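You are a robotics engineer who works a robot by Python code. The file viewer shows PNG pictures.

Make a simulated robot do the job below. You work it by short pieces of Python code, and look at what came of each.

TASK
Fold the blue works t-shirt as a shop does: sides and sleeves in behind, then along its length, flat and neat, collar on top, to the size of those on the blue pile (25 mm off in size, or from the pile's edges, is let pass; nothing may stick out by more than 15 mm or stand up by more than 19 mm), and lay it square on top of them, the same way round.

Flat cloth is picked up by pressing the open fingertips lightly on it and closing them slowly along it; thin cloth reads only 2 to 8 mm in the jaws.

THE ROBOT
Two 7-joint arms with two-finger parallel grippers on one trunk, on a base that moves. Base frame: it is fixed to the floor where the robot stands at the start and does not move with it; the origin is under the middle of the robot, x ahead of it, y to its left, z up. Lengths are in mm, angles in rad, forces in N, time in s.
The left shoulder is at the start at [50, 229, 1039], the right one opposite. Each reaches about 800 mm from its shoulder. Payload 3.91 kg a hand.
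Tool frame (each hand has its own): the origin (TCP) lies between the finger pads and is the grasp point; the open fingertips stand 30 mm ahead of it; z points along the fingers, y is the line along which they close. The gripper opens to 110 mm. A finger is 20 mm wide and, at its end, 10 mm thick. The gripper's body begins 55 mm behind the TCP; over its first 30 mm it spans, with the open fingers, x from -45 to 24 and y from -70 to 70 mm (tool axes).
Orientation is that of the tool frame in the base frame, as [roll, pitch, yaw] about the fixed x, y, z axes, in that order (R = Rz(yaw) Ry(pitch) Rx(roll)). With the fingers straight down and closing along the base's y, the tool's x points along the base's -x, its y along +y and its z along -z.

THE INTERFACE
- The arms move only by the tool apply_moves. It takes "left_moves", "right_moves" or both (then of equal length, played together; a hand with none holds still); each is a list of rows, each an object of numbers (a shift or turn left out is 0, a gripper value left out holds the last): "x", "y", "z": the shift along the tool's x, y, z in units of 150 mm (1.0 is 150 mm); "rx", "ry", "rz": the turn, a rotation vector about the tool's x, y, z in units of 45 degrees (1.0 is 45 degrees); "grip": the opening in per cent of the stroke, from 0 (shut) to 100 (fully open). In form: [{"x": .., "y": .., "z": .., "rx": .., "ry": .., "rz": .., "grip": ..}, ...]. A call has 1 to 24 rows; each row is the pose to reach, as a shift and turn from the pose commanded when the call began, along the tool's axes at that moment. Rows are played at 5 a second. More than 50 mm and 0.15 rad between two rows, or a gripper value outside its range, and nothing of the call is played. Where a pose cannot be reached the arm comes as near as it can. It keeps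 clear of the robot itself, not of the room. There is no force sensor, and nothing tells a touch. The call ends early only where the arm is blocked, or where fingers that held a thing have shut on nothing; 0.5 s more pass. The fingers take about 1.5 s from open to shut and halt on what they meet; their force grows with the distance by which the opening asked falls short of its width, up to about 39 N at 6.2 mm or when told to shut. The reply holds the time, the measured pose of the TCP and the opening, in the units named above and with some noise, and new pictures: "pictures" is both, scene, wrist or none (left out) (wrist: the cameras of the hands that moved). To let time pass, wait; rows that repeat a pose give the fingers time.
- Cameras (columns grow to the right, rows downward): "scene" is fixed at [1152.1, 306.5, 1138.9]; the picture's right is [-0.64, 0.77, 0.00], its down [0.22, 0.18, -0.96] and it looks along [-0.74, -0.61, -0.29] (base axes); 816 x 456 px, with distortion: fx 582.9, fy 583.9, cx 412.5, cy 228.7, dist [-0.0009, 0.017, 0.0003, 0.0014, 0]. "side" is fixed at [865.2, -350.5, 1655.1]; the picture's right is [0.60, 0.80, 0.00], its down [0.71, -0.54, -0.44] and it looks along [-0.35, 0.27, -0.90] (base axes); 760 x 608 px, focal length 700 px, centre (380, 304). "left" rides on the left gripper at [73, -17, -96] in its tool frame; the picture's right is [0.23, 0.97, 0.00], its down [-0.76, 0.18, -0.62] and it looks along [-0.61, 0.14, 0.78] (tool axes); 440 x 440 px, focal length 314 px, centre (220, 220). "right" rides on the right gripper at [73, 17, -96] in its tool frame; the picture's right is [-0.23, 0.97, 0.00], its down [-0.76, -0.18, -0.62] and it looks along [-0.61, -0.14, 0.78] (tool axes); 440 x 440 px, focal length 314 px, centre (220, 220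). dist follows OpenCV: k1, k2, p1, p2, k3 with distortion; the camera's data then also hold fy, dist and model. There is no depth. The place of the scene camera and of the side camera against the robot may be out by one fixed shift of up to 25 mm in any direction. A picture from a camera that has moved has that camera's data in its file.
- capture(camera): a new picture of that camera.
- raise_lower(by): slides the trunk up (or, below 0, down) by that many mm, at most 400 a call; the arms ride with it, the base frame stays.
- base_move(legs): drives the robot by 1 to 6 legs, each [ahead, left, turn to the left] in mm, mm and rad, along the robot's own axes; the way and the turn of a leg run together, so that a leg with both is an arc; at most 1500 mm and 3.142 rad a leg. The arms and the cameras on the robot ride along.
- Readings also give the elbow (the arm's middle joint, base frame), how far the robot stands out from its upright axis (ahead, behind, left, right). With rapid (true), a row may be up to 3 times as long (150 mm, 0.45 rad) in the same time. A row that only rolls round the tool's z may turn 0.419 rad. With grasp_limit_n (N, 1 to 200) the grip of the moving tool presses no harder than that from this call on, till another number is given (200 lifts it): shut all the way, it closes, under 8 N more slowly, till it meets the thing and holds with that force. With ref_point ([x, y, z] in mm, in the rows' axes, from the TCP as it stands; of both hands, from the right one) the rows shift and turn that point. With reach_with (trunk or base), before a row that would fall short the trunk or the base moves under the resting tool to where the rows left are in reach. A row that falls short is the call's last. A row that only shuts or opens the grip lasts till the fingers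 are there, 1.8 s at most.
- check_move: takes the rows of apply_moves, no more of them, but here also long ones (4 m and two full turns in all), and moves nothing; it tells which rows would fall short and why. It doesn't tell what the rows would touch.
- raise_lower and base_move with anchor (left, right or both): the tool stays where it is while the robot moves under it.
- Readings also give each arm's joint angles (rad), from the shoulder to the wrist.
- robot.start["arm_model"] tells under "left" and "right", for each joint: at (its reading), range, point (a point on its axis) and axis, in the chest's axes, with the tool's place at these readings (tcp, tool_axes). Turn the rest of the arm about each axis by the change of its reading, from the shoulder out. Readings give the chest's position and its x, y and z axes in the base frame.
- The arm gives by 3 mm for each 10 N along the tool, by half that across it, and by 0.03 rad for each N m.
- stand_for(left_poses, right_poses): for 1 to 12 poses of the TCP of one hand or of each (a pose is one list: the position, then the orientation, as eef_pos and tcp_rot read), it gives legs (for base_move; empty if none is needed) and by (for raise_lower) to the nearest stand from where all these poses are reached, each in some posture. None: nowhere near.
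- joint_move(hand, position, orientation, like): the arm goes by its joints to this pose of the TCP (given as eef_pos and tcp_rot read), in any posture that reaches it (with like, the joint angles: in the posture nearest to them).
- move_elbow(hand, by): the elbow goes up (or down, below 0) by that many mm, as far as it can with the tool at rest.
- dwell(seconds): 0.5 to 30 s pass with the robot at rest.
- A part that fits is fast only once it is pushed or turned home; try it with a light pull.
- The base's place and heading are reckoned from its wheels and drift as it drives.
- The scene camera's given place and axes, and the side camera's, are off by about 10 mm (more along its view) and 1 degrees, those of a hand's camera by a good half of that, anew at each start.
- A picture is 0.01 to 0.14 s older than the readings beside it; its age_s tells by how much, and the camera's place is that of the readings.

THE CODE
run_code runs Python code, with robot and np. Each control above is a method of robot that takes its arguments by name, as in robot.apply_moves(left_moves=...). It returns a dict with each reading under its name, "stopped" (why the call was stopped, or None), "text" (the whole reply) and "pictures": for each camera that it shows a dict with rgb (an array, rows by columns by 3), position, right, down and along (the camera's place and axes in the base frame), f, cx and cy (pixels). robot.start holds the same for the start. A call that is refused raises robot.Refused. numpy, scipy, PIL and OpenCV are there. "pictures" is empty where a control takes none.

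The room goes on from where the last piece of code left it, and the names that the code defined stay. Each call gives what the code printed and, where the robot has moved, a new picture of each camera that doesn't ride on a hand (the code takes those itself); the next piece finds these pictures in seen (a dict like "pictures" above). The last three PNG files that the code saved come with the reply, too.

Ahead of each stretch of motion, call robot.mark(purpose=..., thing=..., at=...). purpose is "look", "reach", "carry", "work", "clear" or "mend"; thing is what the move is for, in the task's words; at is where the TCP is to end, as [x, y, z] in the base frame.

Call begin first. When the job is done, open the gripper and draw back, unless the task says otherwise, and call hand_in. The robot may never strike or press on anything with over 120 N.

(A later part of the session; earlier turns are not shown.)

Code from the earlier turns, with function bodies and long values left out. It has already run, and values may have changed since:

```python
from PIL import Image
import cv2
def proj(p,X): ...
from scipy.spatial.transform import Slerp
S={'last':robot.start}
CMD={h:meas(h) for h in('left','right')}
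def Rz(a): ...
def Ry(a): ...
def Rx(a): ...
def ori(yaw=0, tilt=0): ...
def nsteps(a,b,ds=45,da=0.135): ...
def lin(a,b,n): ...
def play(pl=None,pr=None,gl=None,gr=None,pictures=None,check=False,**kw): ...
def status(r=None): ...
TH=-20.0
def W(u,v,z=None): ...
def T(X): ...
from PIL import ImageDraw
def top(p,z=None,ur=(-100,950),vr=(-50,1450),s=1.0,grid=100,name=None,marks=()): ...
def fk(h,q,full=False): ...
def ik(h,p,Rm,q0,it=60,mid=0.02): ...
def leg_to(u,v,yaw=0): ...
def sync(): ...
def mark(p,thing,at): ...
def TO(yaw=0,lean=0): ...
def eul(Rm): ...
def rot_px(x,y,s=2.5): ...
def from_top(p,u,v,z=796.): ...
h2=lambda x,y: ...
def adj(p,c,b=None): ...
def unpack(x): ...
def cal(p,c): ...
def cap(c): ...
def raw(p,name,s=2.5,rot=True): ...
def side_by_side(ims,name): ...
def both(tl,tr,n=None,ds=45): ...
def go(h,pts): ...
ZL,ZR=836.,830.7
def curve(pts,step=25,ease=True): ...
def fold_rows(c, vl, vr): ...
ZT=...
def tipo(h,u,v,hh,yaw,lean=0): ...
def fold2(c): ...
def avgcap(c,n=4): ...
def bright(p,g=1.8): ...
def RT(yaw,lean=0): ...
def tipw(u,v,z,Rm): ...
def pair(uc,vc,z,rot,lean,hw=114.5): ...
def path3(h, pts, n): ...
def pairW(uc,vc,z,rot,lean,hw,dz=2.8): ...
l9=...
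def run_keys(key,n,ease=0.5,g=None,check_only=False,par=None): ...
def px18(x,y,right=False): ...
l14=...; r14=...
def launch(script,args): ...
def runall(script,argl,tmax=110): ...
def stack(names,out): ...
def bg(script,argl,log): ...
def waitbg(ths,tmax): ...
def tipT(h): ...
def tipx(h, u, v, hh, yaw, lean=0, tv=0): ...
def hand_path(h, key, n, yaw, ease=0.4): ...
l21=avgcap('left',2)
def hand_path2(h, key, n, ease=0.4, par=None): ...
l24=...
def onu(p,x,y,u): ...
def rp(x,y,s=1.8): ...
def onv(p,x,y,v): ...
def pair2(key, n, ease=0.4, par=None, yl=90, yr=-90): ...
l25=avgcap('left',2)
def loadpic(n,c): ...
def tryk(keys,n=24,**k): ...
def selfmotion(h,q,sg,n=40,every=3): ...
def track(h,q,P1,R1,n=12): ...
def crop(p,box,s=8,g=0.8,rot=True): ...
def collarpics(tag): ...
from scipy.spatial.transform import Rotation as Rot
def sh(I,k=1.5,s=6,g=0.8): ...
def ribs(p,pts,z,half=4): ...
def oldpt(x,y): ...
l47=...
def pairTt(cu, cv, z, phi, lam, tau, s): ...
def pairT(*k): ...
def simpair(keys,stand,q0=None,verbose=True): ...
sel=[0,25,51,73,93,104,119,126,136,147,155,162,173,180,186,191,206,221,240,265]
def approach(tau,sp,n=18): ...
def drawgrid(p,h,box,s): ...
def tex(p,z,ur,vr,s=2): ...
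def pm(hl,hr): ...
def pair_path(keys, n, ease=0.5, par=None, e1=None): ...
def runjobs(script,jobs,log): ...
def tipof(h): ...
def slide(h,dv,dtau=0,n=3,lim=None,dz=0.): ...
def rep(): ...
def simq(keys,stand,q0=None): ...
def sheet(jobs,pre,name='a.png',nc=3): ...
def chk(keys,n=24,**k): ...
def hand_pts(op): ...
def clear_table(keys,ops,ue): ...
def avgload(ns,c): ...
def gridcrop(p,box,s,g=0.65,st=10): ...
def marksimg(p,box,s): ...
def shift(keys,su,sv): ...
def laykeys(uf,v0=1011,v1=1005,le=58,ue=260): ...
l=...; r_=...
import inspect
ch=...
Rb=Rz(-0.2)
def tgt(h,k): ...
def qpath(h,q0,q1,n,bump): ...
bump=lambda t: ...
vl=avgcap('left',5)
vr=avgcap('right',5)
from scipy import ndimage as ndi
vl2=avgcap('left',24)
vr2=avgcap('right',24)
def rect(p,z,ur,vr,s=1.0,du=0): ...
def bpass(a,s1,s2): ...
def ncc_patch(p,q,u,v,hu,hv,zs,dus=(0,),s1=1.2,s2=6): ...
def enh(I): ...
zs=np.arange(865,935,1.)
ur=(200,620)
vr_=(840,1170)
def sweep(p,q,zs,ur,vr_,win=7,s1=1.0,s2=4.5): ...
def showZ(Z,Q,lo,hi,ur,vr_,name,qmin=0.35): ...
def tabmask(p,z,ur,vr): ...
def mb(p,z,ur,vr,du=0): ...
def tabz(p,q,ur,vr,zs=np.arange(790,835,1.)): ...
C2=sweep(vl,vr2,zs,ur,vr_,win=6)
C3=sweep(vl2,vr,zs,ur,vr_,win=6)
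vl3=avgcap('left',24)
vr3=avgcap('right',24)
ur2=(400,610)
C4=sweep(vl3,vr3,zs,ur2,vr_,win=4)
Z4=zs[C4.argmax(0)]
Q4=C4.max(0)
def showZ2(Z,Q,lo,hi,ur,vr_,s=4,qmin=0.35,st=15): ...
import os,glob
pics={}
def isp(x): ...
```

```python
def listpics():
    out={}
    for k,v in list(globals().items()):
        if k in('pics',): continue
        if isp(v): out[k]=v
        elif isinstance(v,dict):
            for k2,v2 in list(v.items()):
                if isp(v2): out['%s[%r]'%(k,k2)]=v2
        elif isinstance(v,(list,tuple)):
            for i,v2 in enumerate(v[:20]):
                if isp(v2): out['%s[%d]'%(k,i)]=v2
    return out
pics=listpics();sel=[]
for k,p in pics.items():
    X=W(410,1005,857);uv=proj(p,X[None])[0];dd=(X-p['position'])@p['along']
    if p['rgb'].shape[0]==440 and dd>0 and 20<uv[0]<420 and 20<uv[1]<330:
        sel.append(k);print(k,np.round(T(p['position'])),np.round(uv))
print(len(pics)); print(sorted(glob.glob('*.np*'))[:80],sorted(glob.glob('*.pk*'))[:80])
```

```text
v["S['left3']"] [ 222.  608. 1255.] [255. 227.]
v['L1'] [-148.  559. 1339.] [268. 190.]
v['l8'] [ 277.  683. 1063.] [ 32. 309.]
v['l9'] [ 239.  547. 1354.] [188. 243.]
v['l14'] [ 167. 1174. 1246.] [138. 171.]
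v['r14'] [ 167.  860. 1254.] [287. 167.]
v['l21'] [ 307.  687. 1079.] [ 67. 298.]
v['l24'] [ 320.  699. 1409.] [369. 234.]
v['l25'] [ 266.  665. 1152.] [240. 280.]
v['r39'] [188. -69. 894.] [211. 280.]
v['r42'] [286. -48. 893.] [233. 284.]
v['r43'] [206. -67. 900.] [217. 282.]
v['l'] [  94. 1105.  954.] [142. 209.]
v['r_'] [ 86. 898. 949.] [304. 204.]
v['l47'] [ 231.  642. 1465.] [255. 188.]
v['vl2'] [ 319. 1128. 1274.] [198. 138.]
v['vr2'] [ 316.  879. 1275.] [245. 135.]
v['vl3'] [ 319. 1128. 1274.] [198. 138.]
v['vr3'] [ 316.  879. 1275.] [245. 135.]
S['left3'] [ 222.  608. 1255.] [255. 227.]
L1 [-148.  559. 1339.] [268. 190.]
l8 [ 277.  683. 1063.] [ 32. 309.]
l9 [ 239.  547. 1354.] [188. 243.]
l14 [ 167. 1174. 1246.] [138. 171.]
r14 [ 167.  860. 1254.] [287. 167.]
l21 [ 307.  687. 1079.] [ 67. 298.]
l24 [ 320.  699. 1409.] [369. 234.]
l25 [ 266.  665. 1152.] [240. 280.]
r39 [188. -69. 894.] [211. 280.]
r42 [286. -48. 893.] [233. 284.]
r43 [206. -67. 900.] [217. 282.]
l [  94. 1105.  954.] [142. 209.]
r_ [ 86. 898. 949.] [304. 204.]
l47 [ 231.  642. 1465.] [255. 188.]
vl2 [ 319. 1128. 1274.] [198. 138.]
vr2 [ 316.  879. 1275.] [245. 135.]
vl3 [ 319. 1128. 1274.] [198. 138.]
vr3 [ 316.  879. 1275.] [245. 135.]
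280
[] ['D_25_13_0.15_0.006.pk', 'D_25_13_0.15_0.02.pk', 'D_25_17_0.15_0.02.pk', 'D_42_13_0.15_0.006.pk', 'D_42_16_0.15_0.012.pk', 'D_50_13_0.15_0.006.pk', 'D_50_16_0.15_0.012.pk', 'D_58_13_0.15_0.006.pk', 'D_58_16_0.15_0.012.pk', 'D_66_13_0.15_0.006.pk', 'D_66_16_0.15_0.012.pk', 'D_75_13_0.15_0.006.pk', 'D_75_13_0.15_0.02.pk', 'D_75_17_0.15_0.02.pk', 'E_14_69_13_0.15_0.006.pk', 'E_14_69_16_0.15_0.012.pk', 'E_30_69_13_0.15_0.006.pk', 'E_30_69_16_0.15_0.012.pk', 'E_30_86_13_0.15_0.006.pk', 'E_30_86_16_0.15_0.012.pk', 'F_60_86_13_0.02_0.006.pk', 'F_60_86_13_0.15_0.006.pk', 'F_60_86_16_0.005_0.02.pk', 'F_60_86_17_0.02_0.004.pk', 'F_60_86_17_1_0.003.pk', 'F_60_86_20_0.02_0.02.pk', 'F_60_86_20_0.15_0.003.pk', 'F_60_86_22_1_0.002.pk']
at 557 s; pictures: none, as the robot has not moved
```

```python
for v in (1080,1060,1040,1020,1000,980,960,940):
    print(v,ncc_patch(l14,r14,378,v,20,12,np.arange(840,885,1.),(-4,-2,0,2,4)))
print('near',tabz(l14,r14,(180,235),(900,1130)))
print('far',tabz(l14,r14,(640,740),(880,1130)))
print('left',tabz(l14,r14,(250,600),(1160,1260)))
print('right',tabz(l14,r14,(250,600),(770,860)))
side_by_side([top(p,860,(190,640),(820,1190),2.0,50) for p in (l14,r14)],'pile0.png')
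side_by_side([Image.fromarray(p['rgb']).resize((880,880),Image.BICUBIC) for p in (l,r_)],'front.png')
```

```text
1080 (0.2881280183792114, np.float64(843.0), -4)
1060 (0.42150670289993286, np.float64(842.0), -2)
1040 (0.24396443367004395, np.float64(852.0), 0)
1020 (0.2877756655216217, np.float64(845.0), -4)
1000 (0.5570011734962463, np.float64(855.0), -4)
980 (0.6235601305961609, np.float64(874.0), -4)
960 (0.6056597828865051, np.float64(840.0), 2)
940 (0.5948728919029236, np.float64(844.0), 2)
near []
far [(0.06, np.float64(824.0), -4, 4858), (0.06, np.float64(823.0), -4, 4953), (0.06, np.float64(822.0), -4, 5060)]
left [(0.25, np.float64(831.0), -4, 591), (0.24, np.float64(830.0), -4, 553), (0.23, np.float64(832.0), -4, 629)]
right [(0.41, np.float64(813.0), 0, 499), (0.4, np.float64(812.0), 0, 473), (0.39, np.float64(814.0), 0, 519)]
at 557 s; pictures: pile0.png, front.png
```

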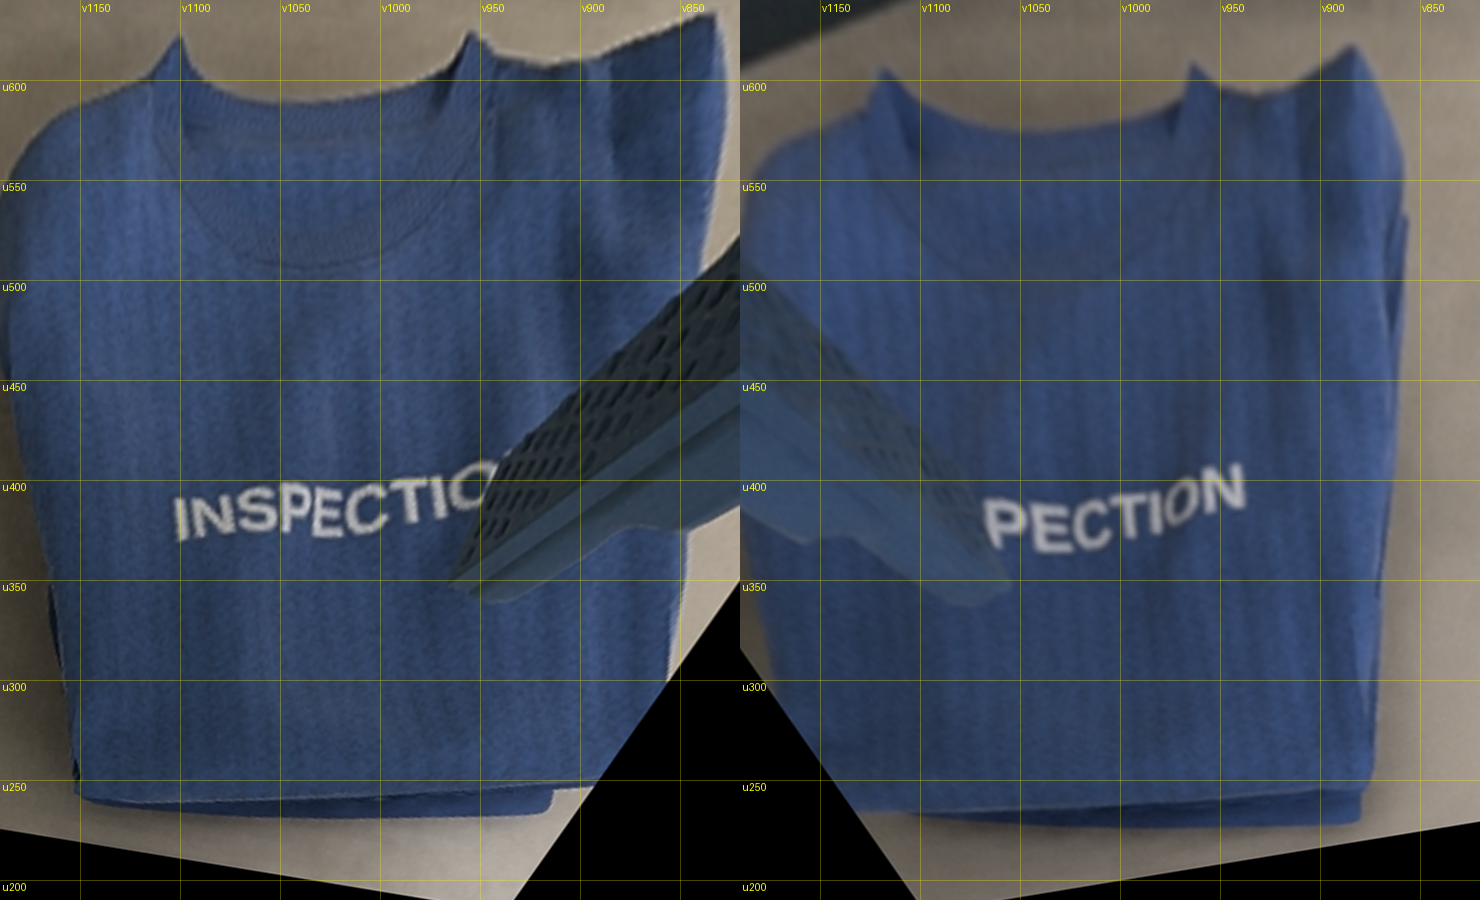

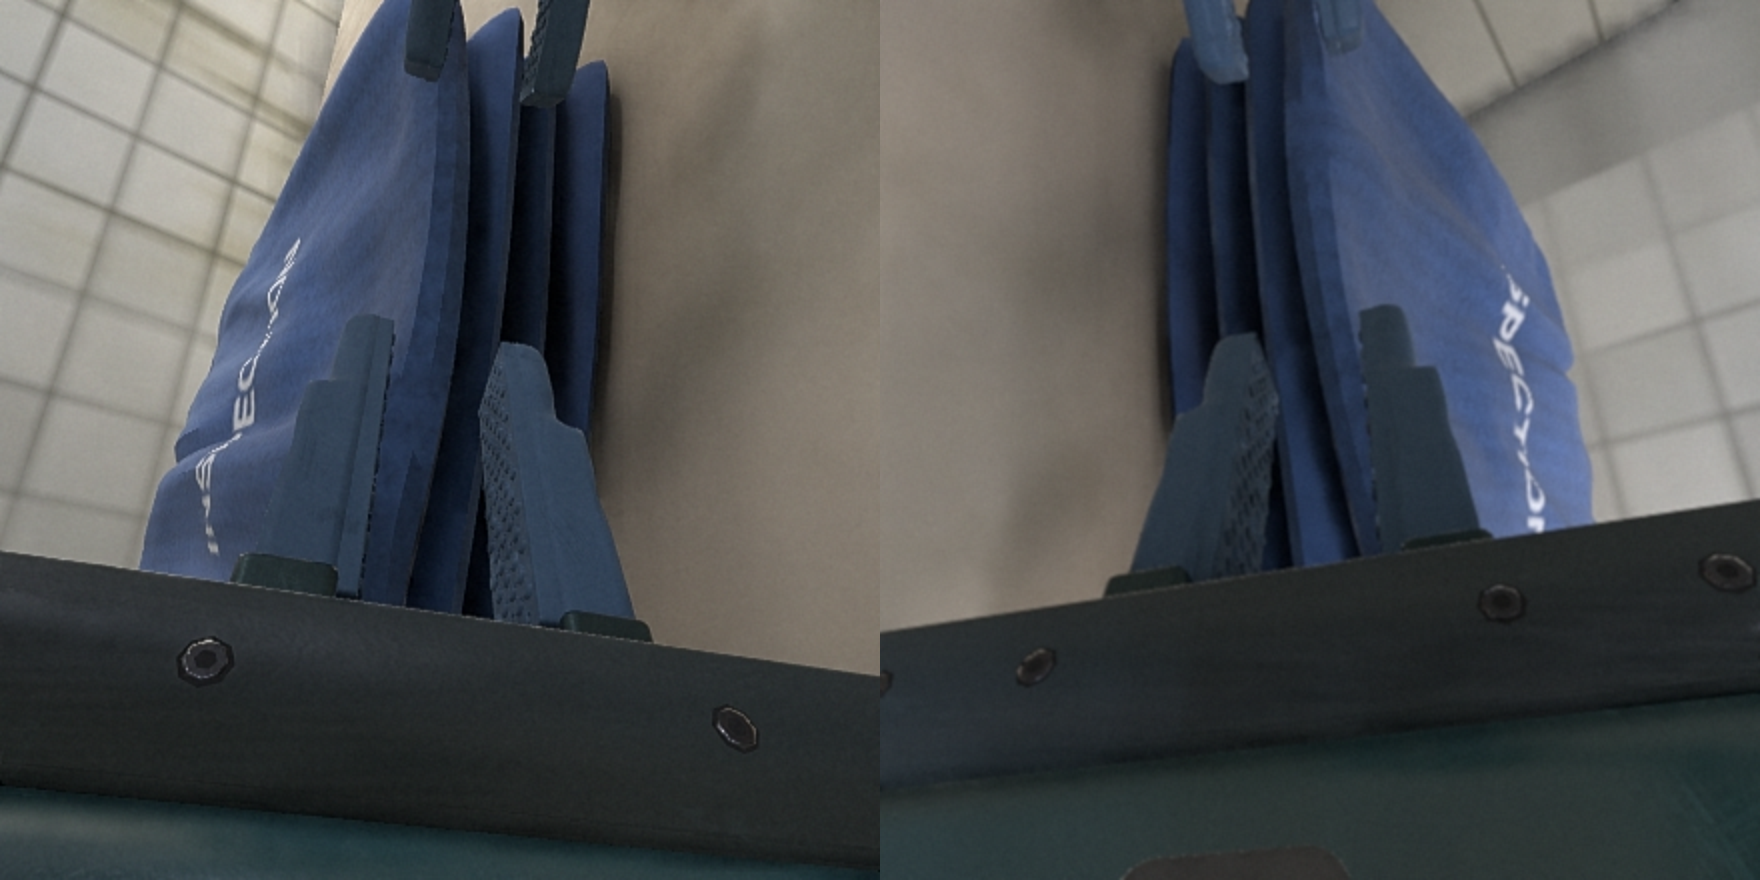

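```python
ims=[top(p,857,(200,620),(840,1170),1.9,50) for p in (l47,l24,l25)]
side_by_side(ims,'pile1.png')
ims=[top(p,857,(200,620),(840,1170),1.9,50) for p in (S['left3'],l9,l21)]
side_by_side(ims,'pile2.png')
print(sorted(glob.glob('pics/*'))[-6:],len(glob.glob('pics/*')))
```

```text
['pics/997_right.json', 'pics/997_right.png', 'pics/998_right.json', 'pics/998_right.png', 'pics/999_right.json', 'pics/999_right.png'] 2854
at 557 s; pictures: pile1.png, pile2.png
```

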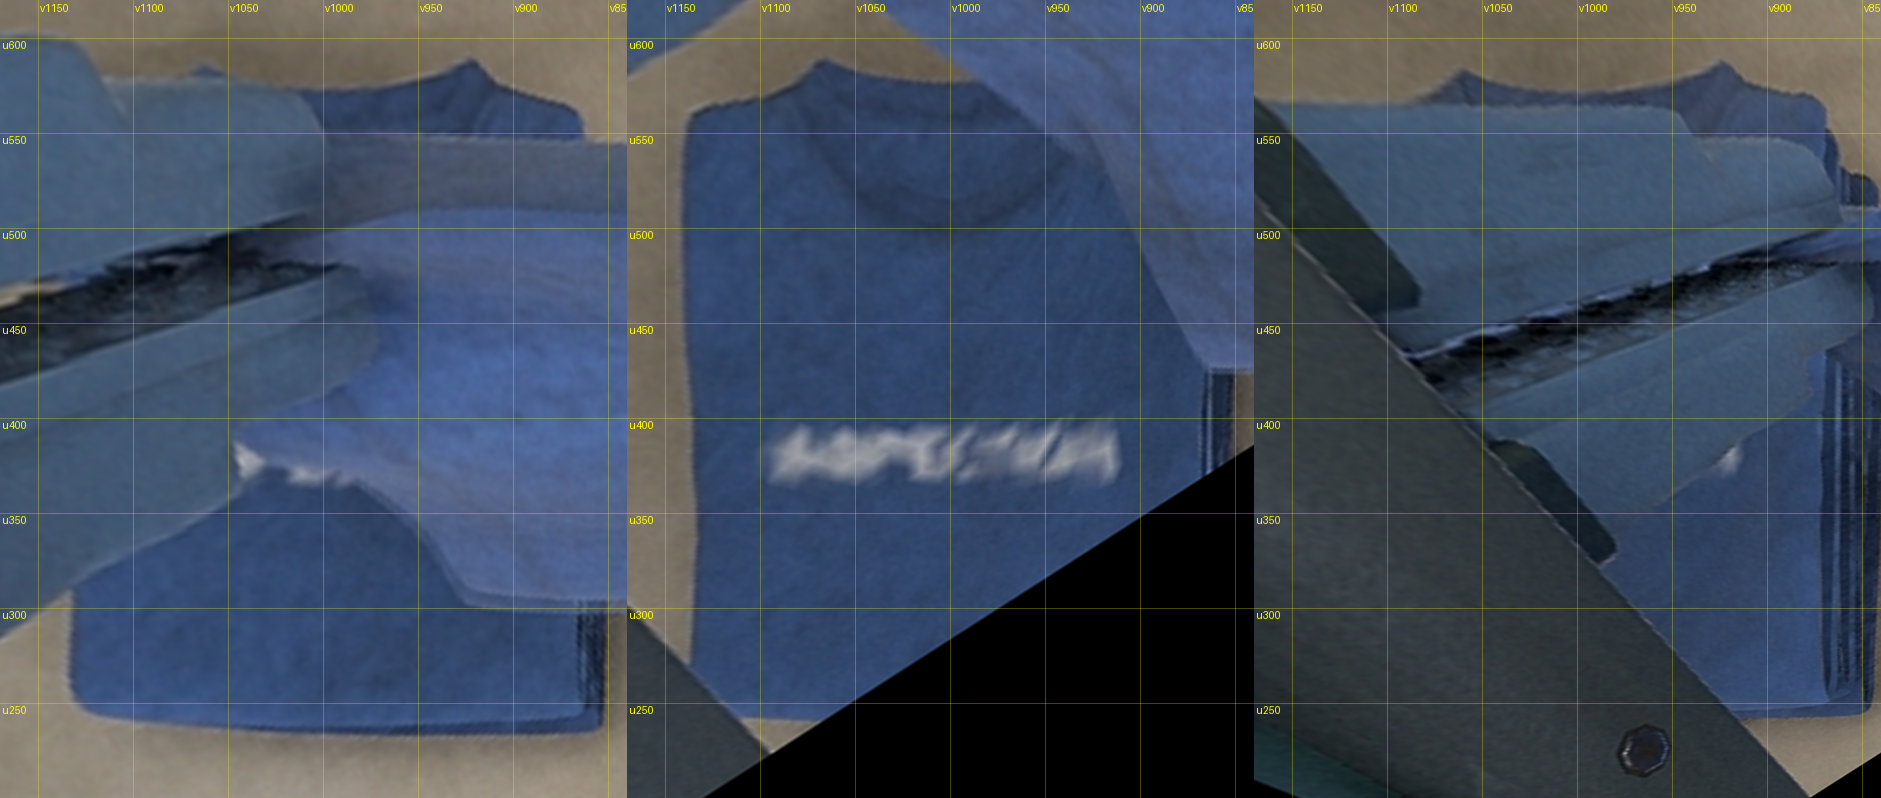

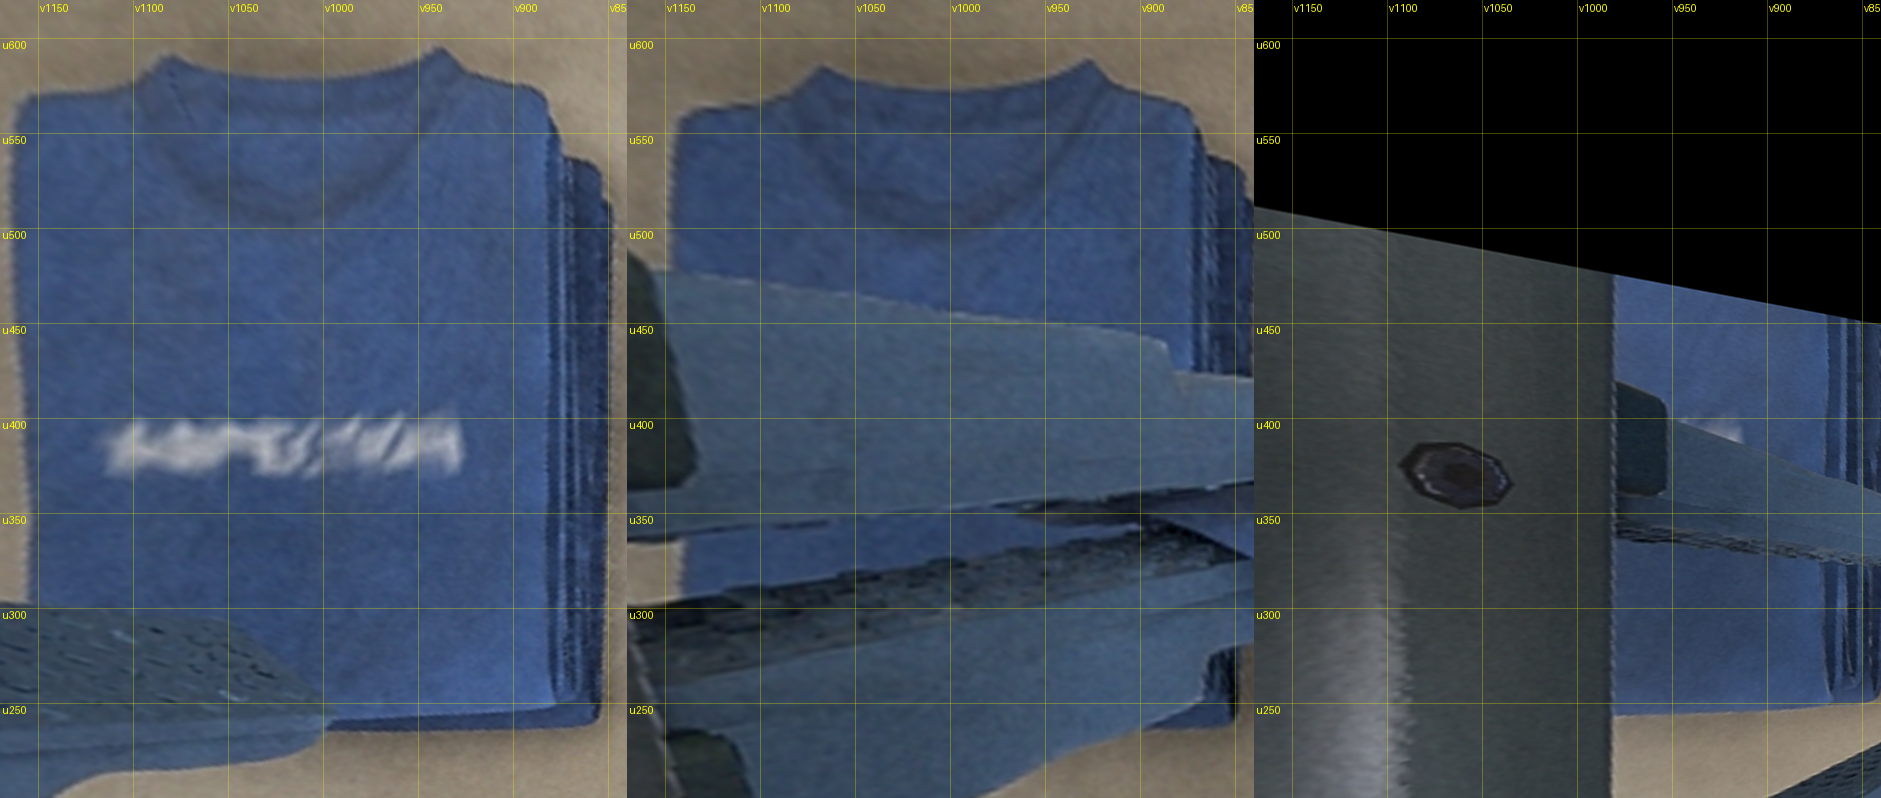

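```python
import re
fs=sorted(glob.glob('pics/*.png'),key=lambda f:int(re.search(r'(\d+)_',f).group(1)))
res=[]
for f in fs:
    n,cn=re.search(r'(\d+)_(\w+)\.png',f).groups()
    im=np.array(Image.open(f).convert('RGB')).astype(int)
    blue=(im[...,2]>im[...,0]+35)&(im[...,2]>80)
    if blue.sum()<5000: continue
    bl=ndi.uniform_filter(blue.astype('f4'),21)>0.45
    wh=(im.min(2)>140)&(abs(im[...,0]-im[...,2])<30)&(im[...,2]>=im[...,0])&bl
    if wh.sum()>150 and cn!='scene': res.append((int(n),cn,int(wh.sum())))
print(len(res));print(res[:200])
```

```text
733
[(0, 'right', 204), (0, 'side', 1679), (1, 'side', 1681), (3, 'right', 203), (5, 'side', 1660), (7, 'side', 1675), (9, 'left', 570), (10, 'side', 1659), (14, 'right', 353), (15, 'side', 1457), (18, 'left', 527), (19, 'right', 398), (20, 'side', 1745), (24, 'right', 305), (25, 'side', 1694), (28, 'right', 249), (29, 'side', 1666), (32, 'right', 290), (33, 'side', 1599), (36, 'side', 234), (38, 'right', 353), (42, 'right', 151), (43, 'side', 1039), (45, 'side', 1012), (49, 'right', 411), (50, 'side', 1325), (52, 'side', 1339), (56, 'right', 250), (57, 'side', 1362), (60, 'right', 356), (62, 'side', 1466), (65, 'right', 330), (80, 'right', 161), (81, 'side', 1663), (82, 'side', 1641), (85, 'side', 1608), (86, 'side', 1655), (89, 'side', 1185), (90, 'side', 1193), (91, 'side', 1192), (92, 'side', 1216), (98, 'right', 350), (99, 'side', 1219), (104, 'side', 690), (108, 'side', 837), (112, 'side', 646), (117, 'left', 194), (153, 'right', 169), (165, 'left', 153), (166, 'left', 203), (167, 'left', 157), (168, 'left', 212), (169, 'right', 181), (195, 'side', 236), (200, 'side', 1013), (201, 'side', 1005), (202, 'side', 1020), (203, 'side', 1063), (204, 'right', 1159), (206, 'side', 1014), (208, 'side', 1016), (215, 'side',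 1020), (221, 'side', 913), (224, 'side', 386), (225, 'side', 394), (226, 'side', 390), (227, 'side', 388), (228, 'side', 383), (234, 'side', 394), (253, 'side', 1433), (255, 'side', 406), (256, 'side', 378), (257, 'side', 421), (260, 'right', 392), (261, 'right', 400), (262, 'right', 393), (267, 'side', 519), (272, 'right', 417), (273, 'side', 589), (276, 'right', 824), (277, 'right', 1078), (278, 'right', 1068), (279, 'side', 565), (280, 'side', 548), (281, 'side', 512), (282, 'right', 913), (283, 'right', 1127), (284, 'right', 1133), (285, 'right', 1142), (286, 'right', 1157), (287, 'side', 531), (288, 'side', 565), (289, 'side', 539), (290, 'side', 511), (291, 'side', 514), (301, 'right', 922), (302, 'right', 923), (303, 'right', 1018), (307, 'side', 495), (311, 'right', 884), (312, 'side', 517), (313, 'side', 516), (314, 'side', 510), (315, 'side', 531), (322, 'right', 1075), (323, 'right', 1033), (324, 'right', 1158), (329, 'side', 535), (332, 'left', 161), (356, 'right', 159), (357, 'right', 210), (358, 'side', 329), (361, 'side', 947), (362, 'side', 953), (363, 'side', 931), (367, 'side', 938), (374, 'side', 1285), (375, 'side', 1315), (376, 'side', 1285), (383, 'right', 289), (384, 'right', 290), (385, 'right', 284), (386, 'side', 1298), (389, 'side', 1008), (390, 'side', 1007), (391, 'side', 1029), (395, 'right', 250), (396, 'right', 247), (397, 'side', 1013), (398, 'side', 1025), (399, 'side', 1017), (400, 'side', 1006), (401, 'side', 1012), (402, 'side', 1005), (403, 'side', 1021), (404, 'side', 1014), (405, 'side', 1032), (406, 'right', 253), (407, 'right', 241), (408, 'right', 242), (409, 'right', 243), (410, 'right', 244), (411, 'right', 244), (416, 'side', 1023), (427, 'right', 179), (428, 'right', 188), (468, 'left', 223), (544, 'side', 1411), (545, 'side',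 1402), (546, 'side', 1424), (554, 'side', 1396), (557, 'side', 1622), (558, 'side', 1564), (559, 'side', 1656), (566, 'right', 346), (567, 'right', 350), (568, 'right', 342), (569, 'right', 346), (570, 'side', 1635), (572, 'right', 328), (573, 'right', 396), (574, 'right', 326), (575, 'right', 327), (576, 'right', 335), (577, 'right', 335), (578, 'right', 327), (579, 'right', 322), (580, 'side', 1279), (581, 'side', 1282), (582, 'side', 1257), (583, 'side', 1278), (584, 'side', 1290), (585, 'side', 1288), (586, 'side', 1275), (587, 'side', 1285), (596, 'side', 1256), (599, 'right', 186), (600, 'right', 240), (601, 'right', 221), (602, 'right', 205), (603, 'side', 1409), (604, 'side', 1405), (605, 'side', 1407), (606, 'side', 1397), (607, 'side', 1418), (608, 'side', 1415), (615, 'side', 1412), (618, 'right', 1559), (619, 'right', 1579), (620, 'right', 1588), (621, 'right', 1567), (622, 'right', 1552), (623, 'right', 1598), (624, 'right', 1566), (625, 'right', 1551), (626, 'right', 1563), (627, 'right', 1579), (628, 'side', 1414), (629, 'right', 1552), (630, 'right', 1554)]
at 557 s; pictures: none, as the robot has not moved
```

```python
ims=[]
for n in (0,20,81,253,544,557,603,615):
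    p=cal(loadpic(n,'side'),'side');I=top(p,ZT+6,(0,700),(0,900),0.5,100);ImageDraw.Draw(I).text((200,330),str(n),fill=(255,0,0));ims.append(I)
M=Image.new('RGB',(450*4,350*2))
for i,I in enumerate(ims): M.paste(I,(450*(i%4),350*(i//4)))
M.save('mont.png')
```

```text
at 557 s; pictures: mont.png
```

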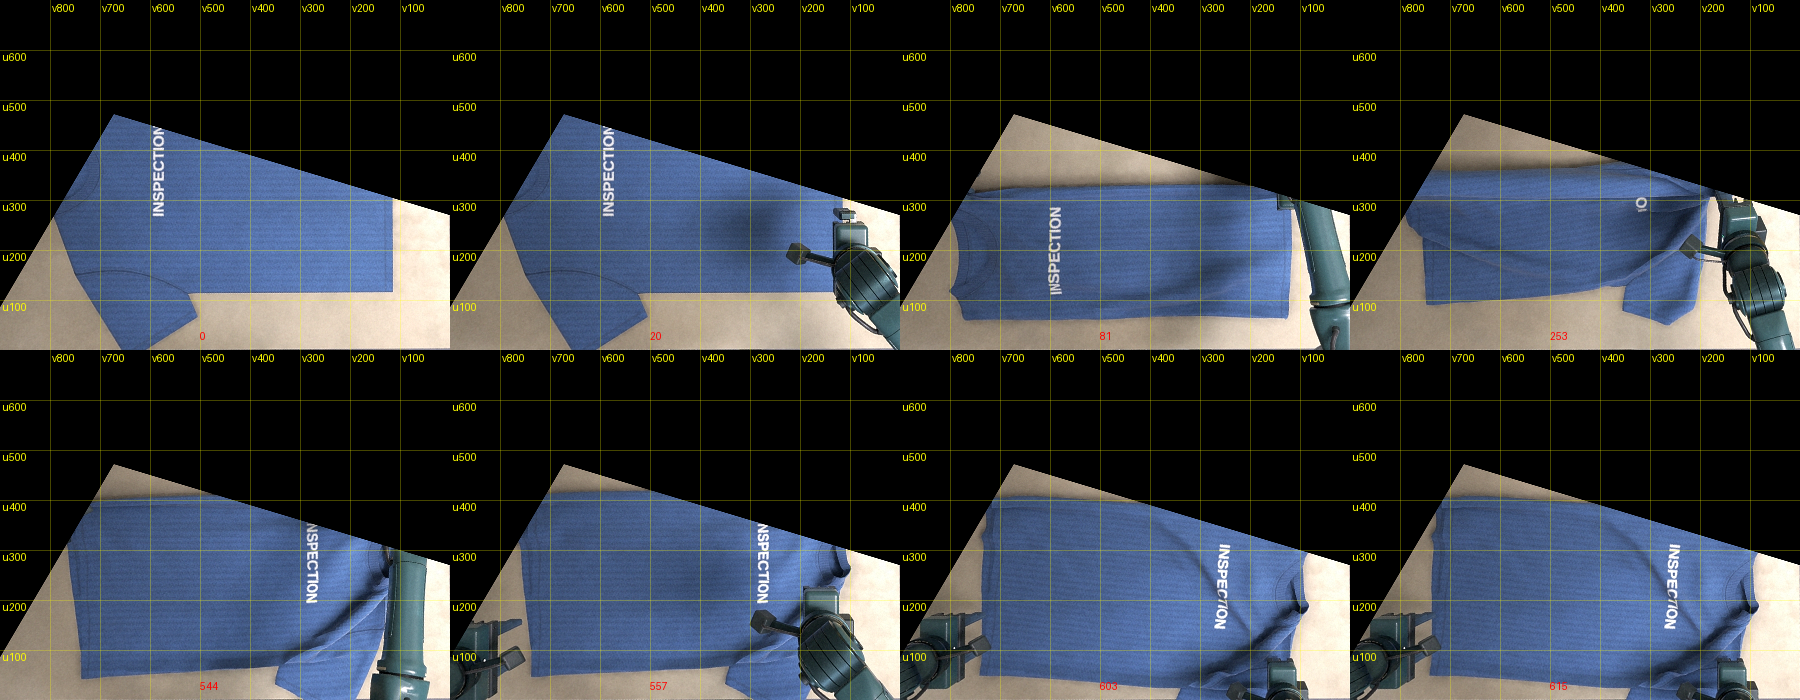

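```python
p0=cal(loadpic(0,'side'),'side')
A=top(p0,ZT+5,(255,465),(560,610),6.0,0).rotate(-90,expand=True)
B=top(vl2,899,(355,405),(890,1100),6.0,0);Cc=top(vr2,899,(355,405),(890,1100),6.0,0)
M=Image.new('RGB',(1260,900));M.paste(A,(0,0));M.paste(B,(0,300));M.paste(Cc,(0,600))
d=ImageDraw.Draw(M)
for x in range(0,1260,60): d.line([(x,0),(x,900)],fill=(255,255,0) if x%300==0 else (90,90,40));d.text((x+2,2),str(x//6),fill=(255,255,0))
M.save('ruler.png')
```

```text
at 557 s; pictures: ruler.png
```

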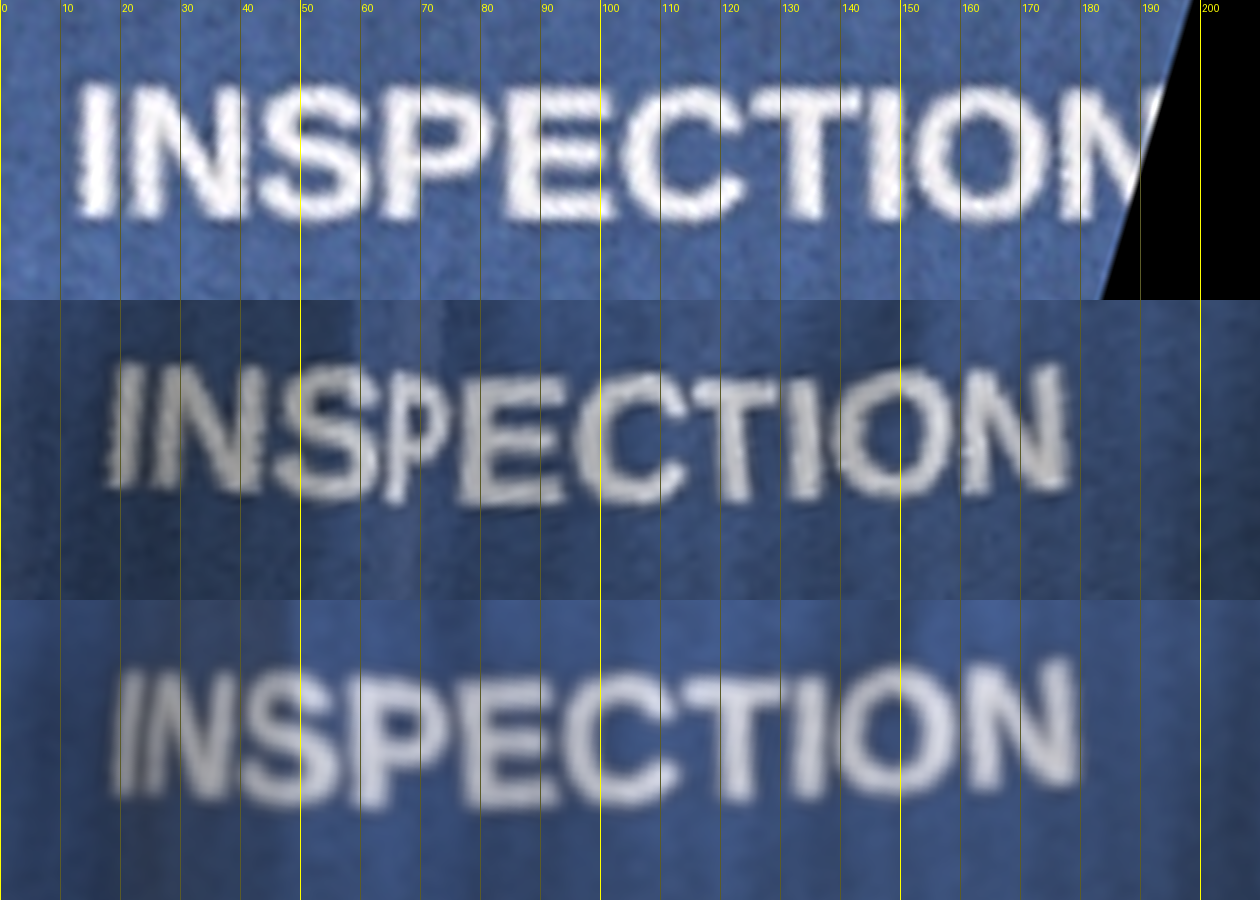

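```python
def poseL(u,v,z,lam,tau=0,phi=0):
    Rm=Rz(TH)@Rz(phi)@Ry(-lam)@Rx(-tau)@ori(90);tip=W(u,v,z+ZL-30-ZT);return (tip-30*Rm[:,2],Rm)
def poseR(u,v,z,lam,tau=0,phi=0):
    Rm=Rz(TH)@Rz(phi)@Ry(-lam)@Rx(tau)@ori(-90);tip=W(u,v,z+ZR-30-ZT);return (tip-30*Rm[:,2],Rm)
def simp(h,poses,chz):
    q=np.array(S['last'][h+'_joint angles'],float);c=np.array([ch[0],ch[1],chz]);cur=fk(h,q)
    for p,Rm in poses:
        tg=(Rb.T@(T(p)-c),Rb.T@Rz(-TH)@Rm);w=0
        for pp in lin(cur,tg,nsteps(cur,tg,50,0.2)):
            q,e,a,mg,el=ik(h,pp[0],pp[1],q,it=20);w=max(w,e)
        cur=tg;print(h,np.round(T(p)),'e%.0f m%.2f'%(w,mg),np.round(q,2),np.round(Rb@el+c))
for chz in (1275,1195):
    for lam in (30,38):
        simp('left',[poseL(472,1110,915,lam,6),poseL(472,1110,872,lam,6)],chz)
    simp('right',[poseR(400,790,1010,0,68,-40)],chz)
```

```text
left [ 457. 1113.  944.] e0 m0.65 [ 1.4  0.4 -1.9  0.7 -1.4  0.7 -1.3] [  89. 1195. 1216.]
left [ 457. 1113.  901.] e0 m0.45 [ 1.3  0.3 -1.8  0.5 -1.4  0.6 -1.4] [  88. 1168. 1181.]
left [ 454. 1113.  942.] e0 m0.58 [ 1.4  0.5 -2.   0.9 -1.7  0.5 -1. ] [  81. 1220. 1221.]
left [ 454. 1113.  899.] e0 m0.68 [ 1.3  0.4 -1.9  0.7 -1.7  0.4 -1.1] [  79. 1201. 1185.]
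right [ 382.  769. 1019.] e0 m0.82 [ 0.7  0.4 -0.6  1.3 -1.8  0.7 -0.7] [  -9.  523. 1060.]
left [ 457. 1113.  944.] e0 m0.61 [ 1.6  0.5 -1.9  0.9 -1.4  0.8 -1.2] [  86. 1219. 1188.]
left [ 457. 1113.  901.] e0 m0.67 [ 1.5  0.4 -1.9  0.8 -1.5  0.7 -1.2] [  87. 1210. 1158.]
left [ 454. 1113.  942.] e0 m0.56 [ 1.6  0.5 -2.   1.1 -1.7  0.6 -0.9] [  76. 1241. 1191.]
left [ 454. 1113.  899.] e0 m0.62 [ 1.5  0.5 -1.9  1.  -1.7  0.6 -0.9] [  77. 1234. 1160.]
right [ 382.  769. 1019.] e0 m0.87 [ 0.8  0.5 -0.6  1.5 -1.9  0.8 -0.5] [   9.  508. 1007.]
at 557 s; pictures: none, as the robot has not moved
```

```python
def ease_lin(a,b,n,e=0.4,lift=0):
    t=np.arange(1,n+1)/n;t=(1-e)*t+e*(1-np.cos(np.pi*t))/2;sl=Slerp([0,1],Rot.from_matrix([a[1],b[1]]))
    return [(np.array(a[0])+(np.array(b[0])-a[0])*x+np.array([0,0,lift*np.sin(np.pi*x)]),sl(x).as_matrix()) for x in t]
LAM=33
hov=poseL(484,1110,918,LAM);rv=poseR(400,785,1010,0,68,-40)
n=11
pl=ease_lin(CMD['left'],hov,n,0.5,20);pr=ease_lin(CMD['right'],rv,n,0.5)
t=play(pl+[poseL(484,1110,878,LAM),poseL(484,1122,878,LAM)],pr+[rv,rv],15,100,check=True);print(t[:500])
if 'fall short' not in t:
    mark('reach','blue works t-shirt',hov[0])
    r=play(pl,pr,15,list(np.linspace(25,100,n)));status()
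    a1=avgcap('left',8);a2=avgcap('right',12)
    side_by_side([Image.fromarray(p['rgb']).resize((880,880),Image.BICUBIC) for p in (a1,a2)],'ap.png')
    print(T(a2['position']))
```

```text
every row is in reach
left [1220.7  422.6  945.8] err [-0.4  0.5 -0.4] ang 0.006 grip 16.4 q [1.466, 0.311, -2.169, 0.689, -1.421, 0.567, -1.056] elb [897.0, 611.1, 1231.9]
right [1022.3  126.7 1018.5] err [ 0.   0.8 -0.4] ang 0.005 grip 109.6 q [0.604, 0.309, -0.4, 1.328, -1.911, 0.833, -0.803] elb [573.7, 64.9, 1040.1]
t 560.0 base [462.0, 443.2, -0.353] chest [464.6, 442.5, 1274.9]
[ 354.3  703.4 1125.8]
at 560 s; pictures: scene, side, ap.png
```

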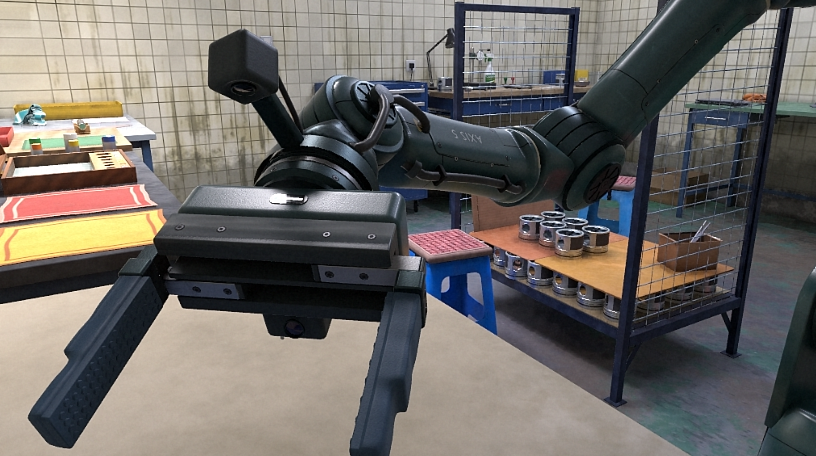

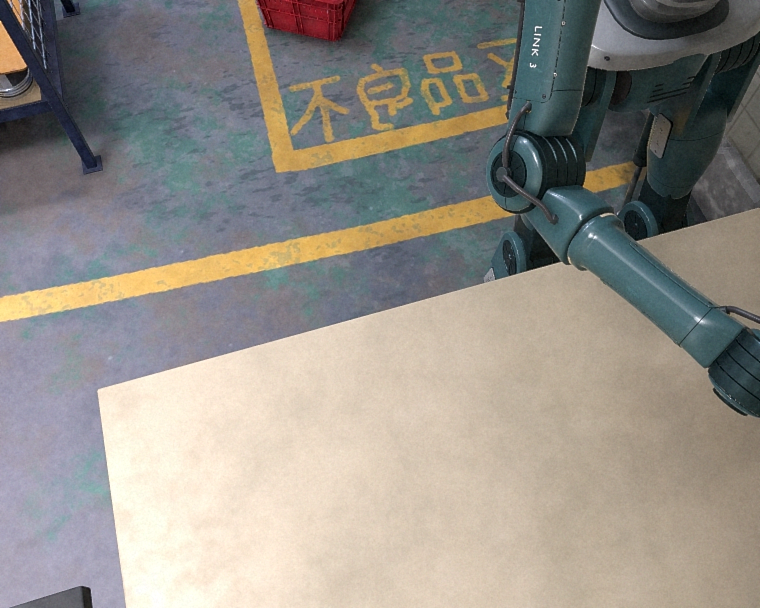

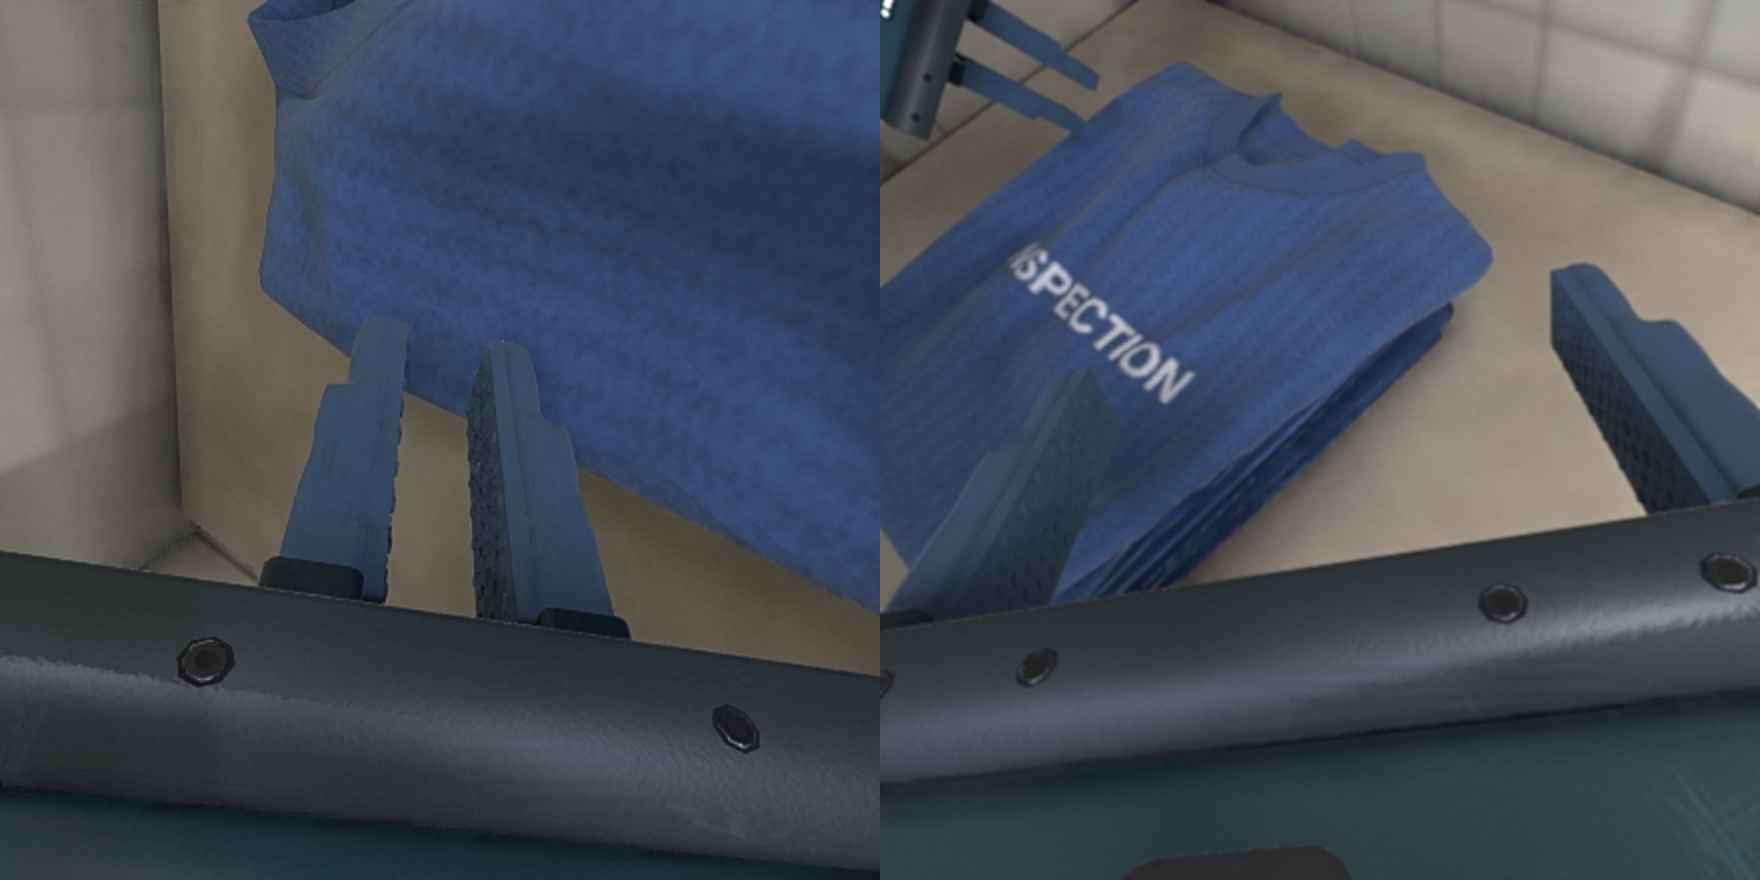

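```python
a2=avgcap('right',24)
def enhc(p,box,s,g=0.7):
    im=p['rgb'][box[1]:box[3],box[0]:box[2]].astype('f4');im=255*(np.clip((im-10)/150,0,1))**g
    I=Image.fromarray(im.astype('u1')).resize((int((box[2]-box[0])*s),int((box[3]-box[1])*s)),Image.BICUBIC);d=ImageDraw.Draw(I,'RGBA')
    for x in range((box[0]+19)//20*20,box[2],20): d.line([((x-box[0]+.5)*s,0),((x-box[0]+.5)*s,I.height)],fill=(255,255,0,50));d.text(((x-box[0])*s+4,2),str(x),fill=(255,255,0))
    for y in range((box[1]+19)//20*20,box[3],20): d.line([(0,(y-box[1]+.5)*s),(I.width,(y-box[1]+.5)*s)],fill=(255,255,0,50));d.text((2,(y-box[1])*s+4),str(y),fill=(255,255,0))
    return I
enhc(a2,(80,20,330,310),4).save('re.png')
side_by_side([top(a2,z,(330,620),(820,930),4,10) for z in (875,850,815)],'re2.png')
```

```text
at 560 s; pictures: re.png, re2.png
```

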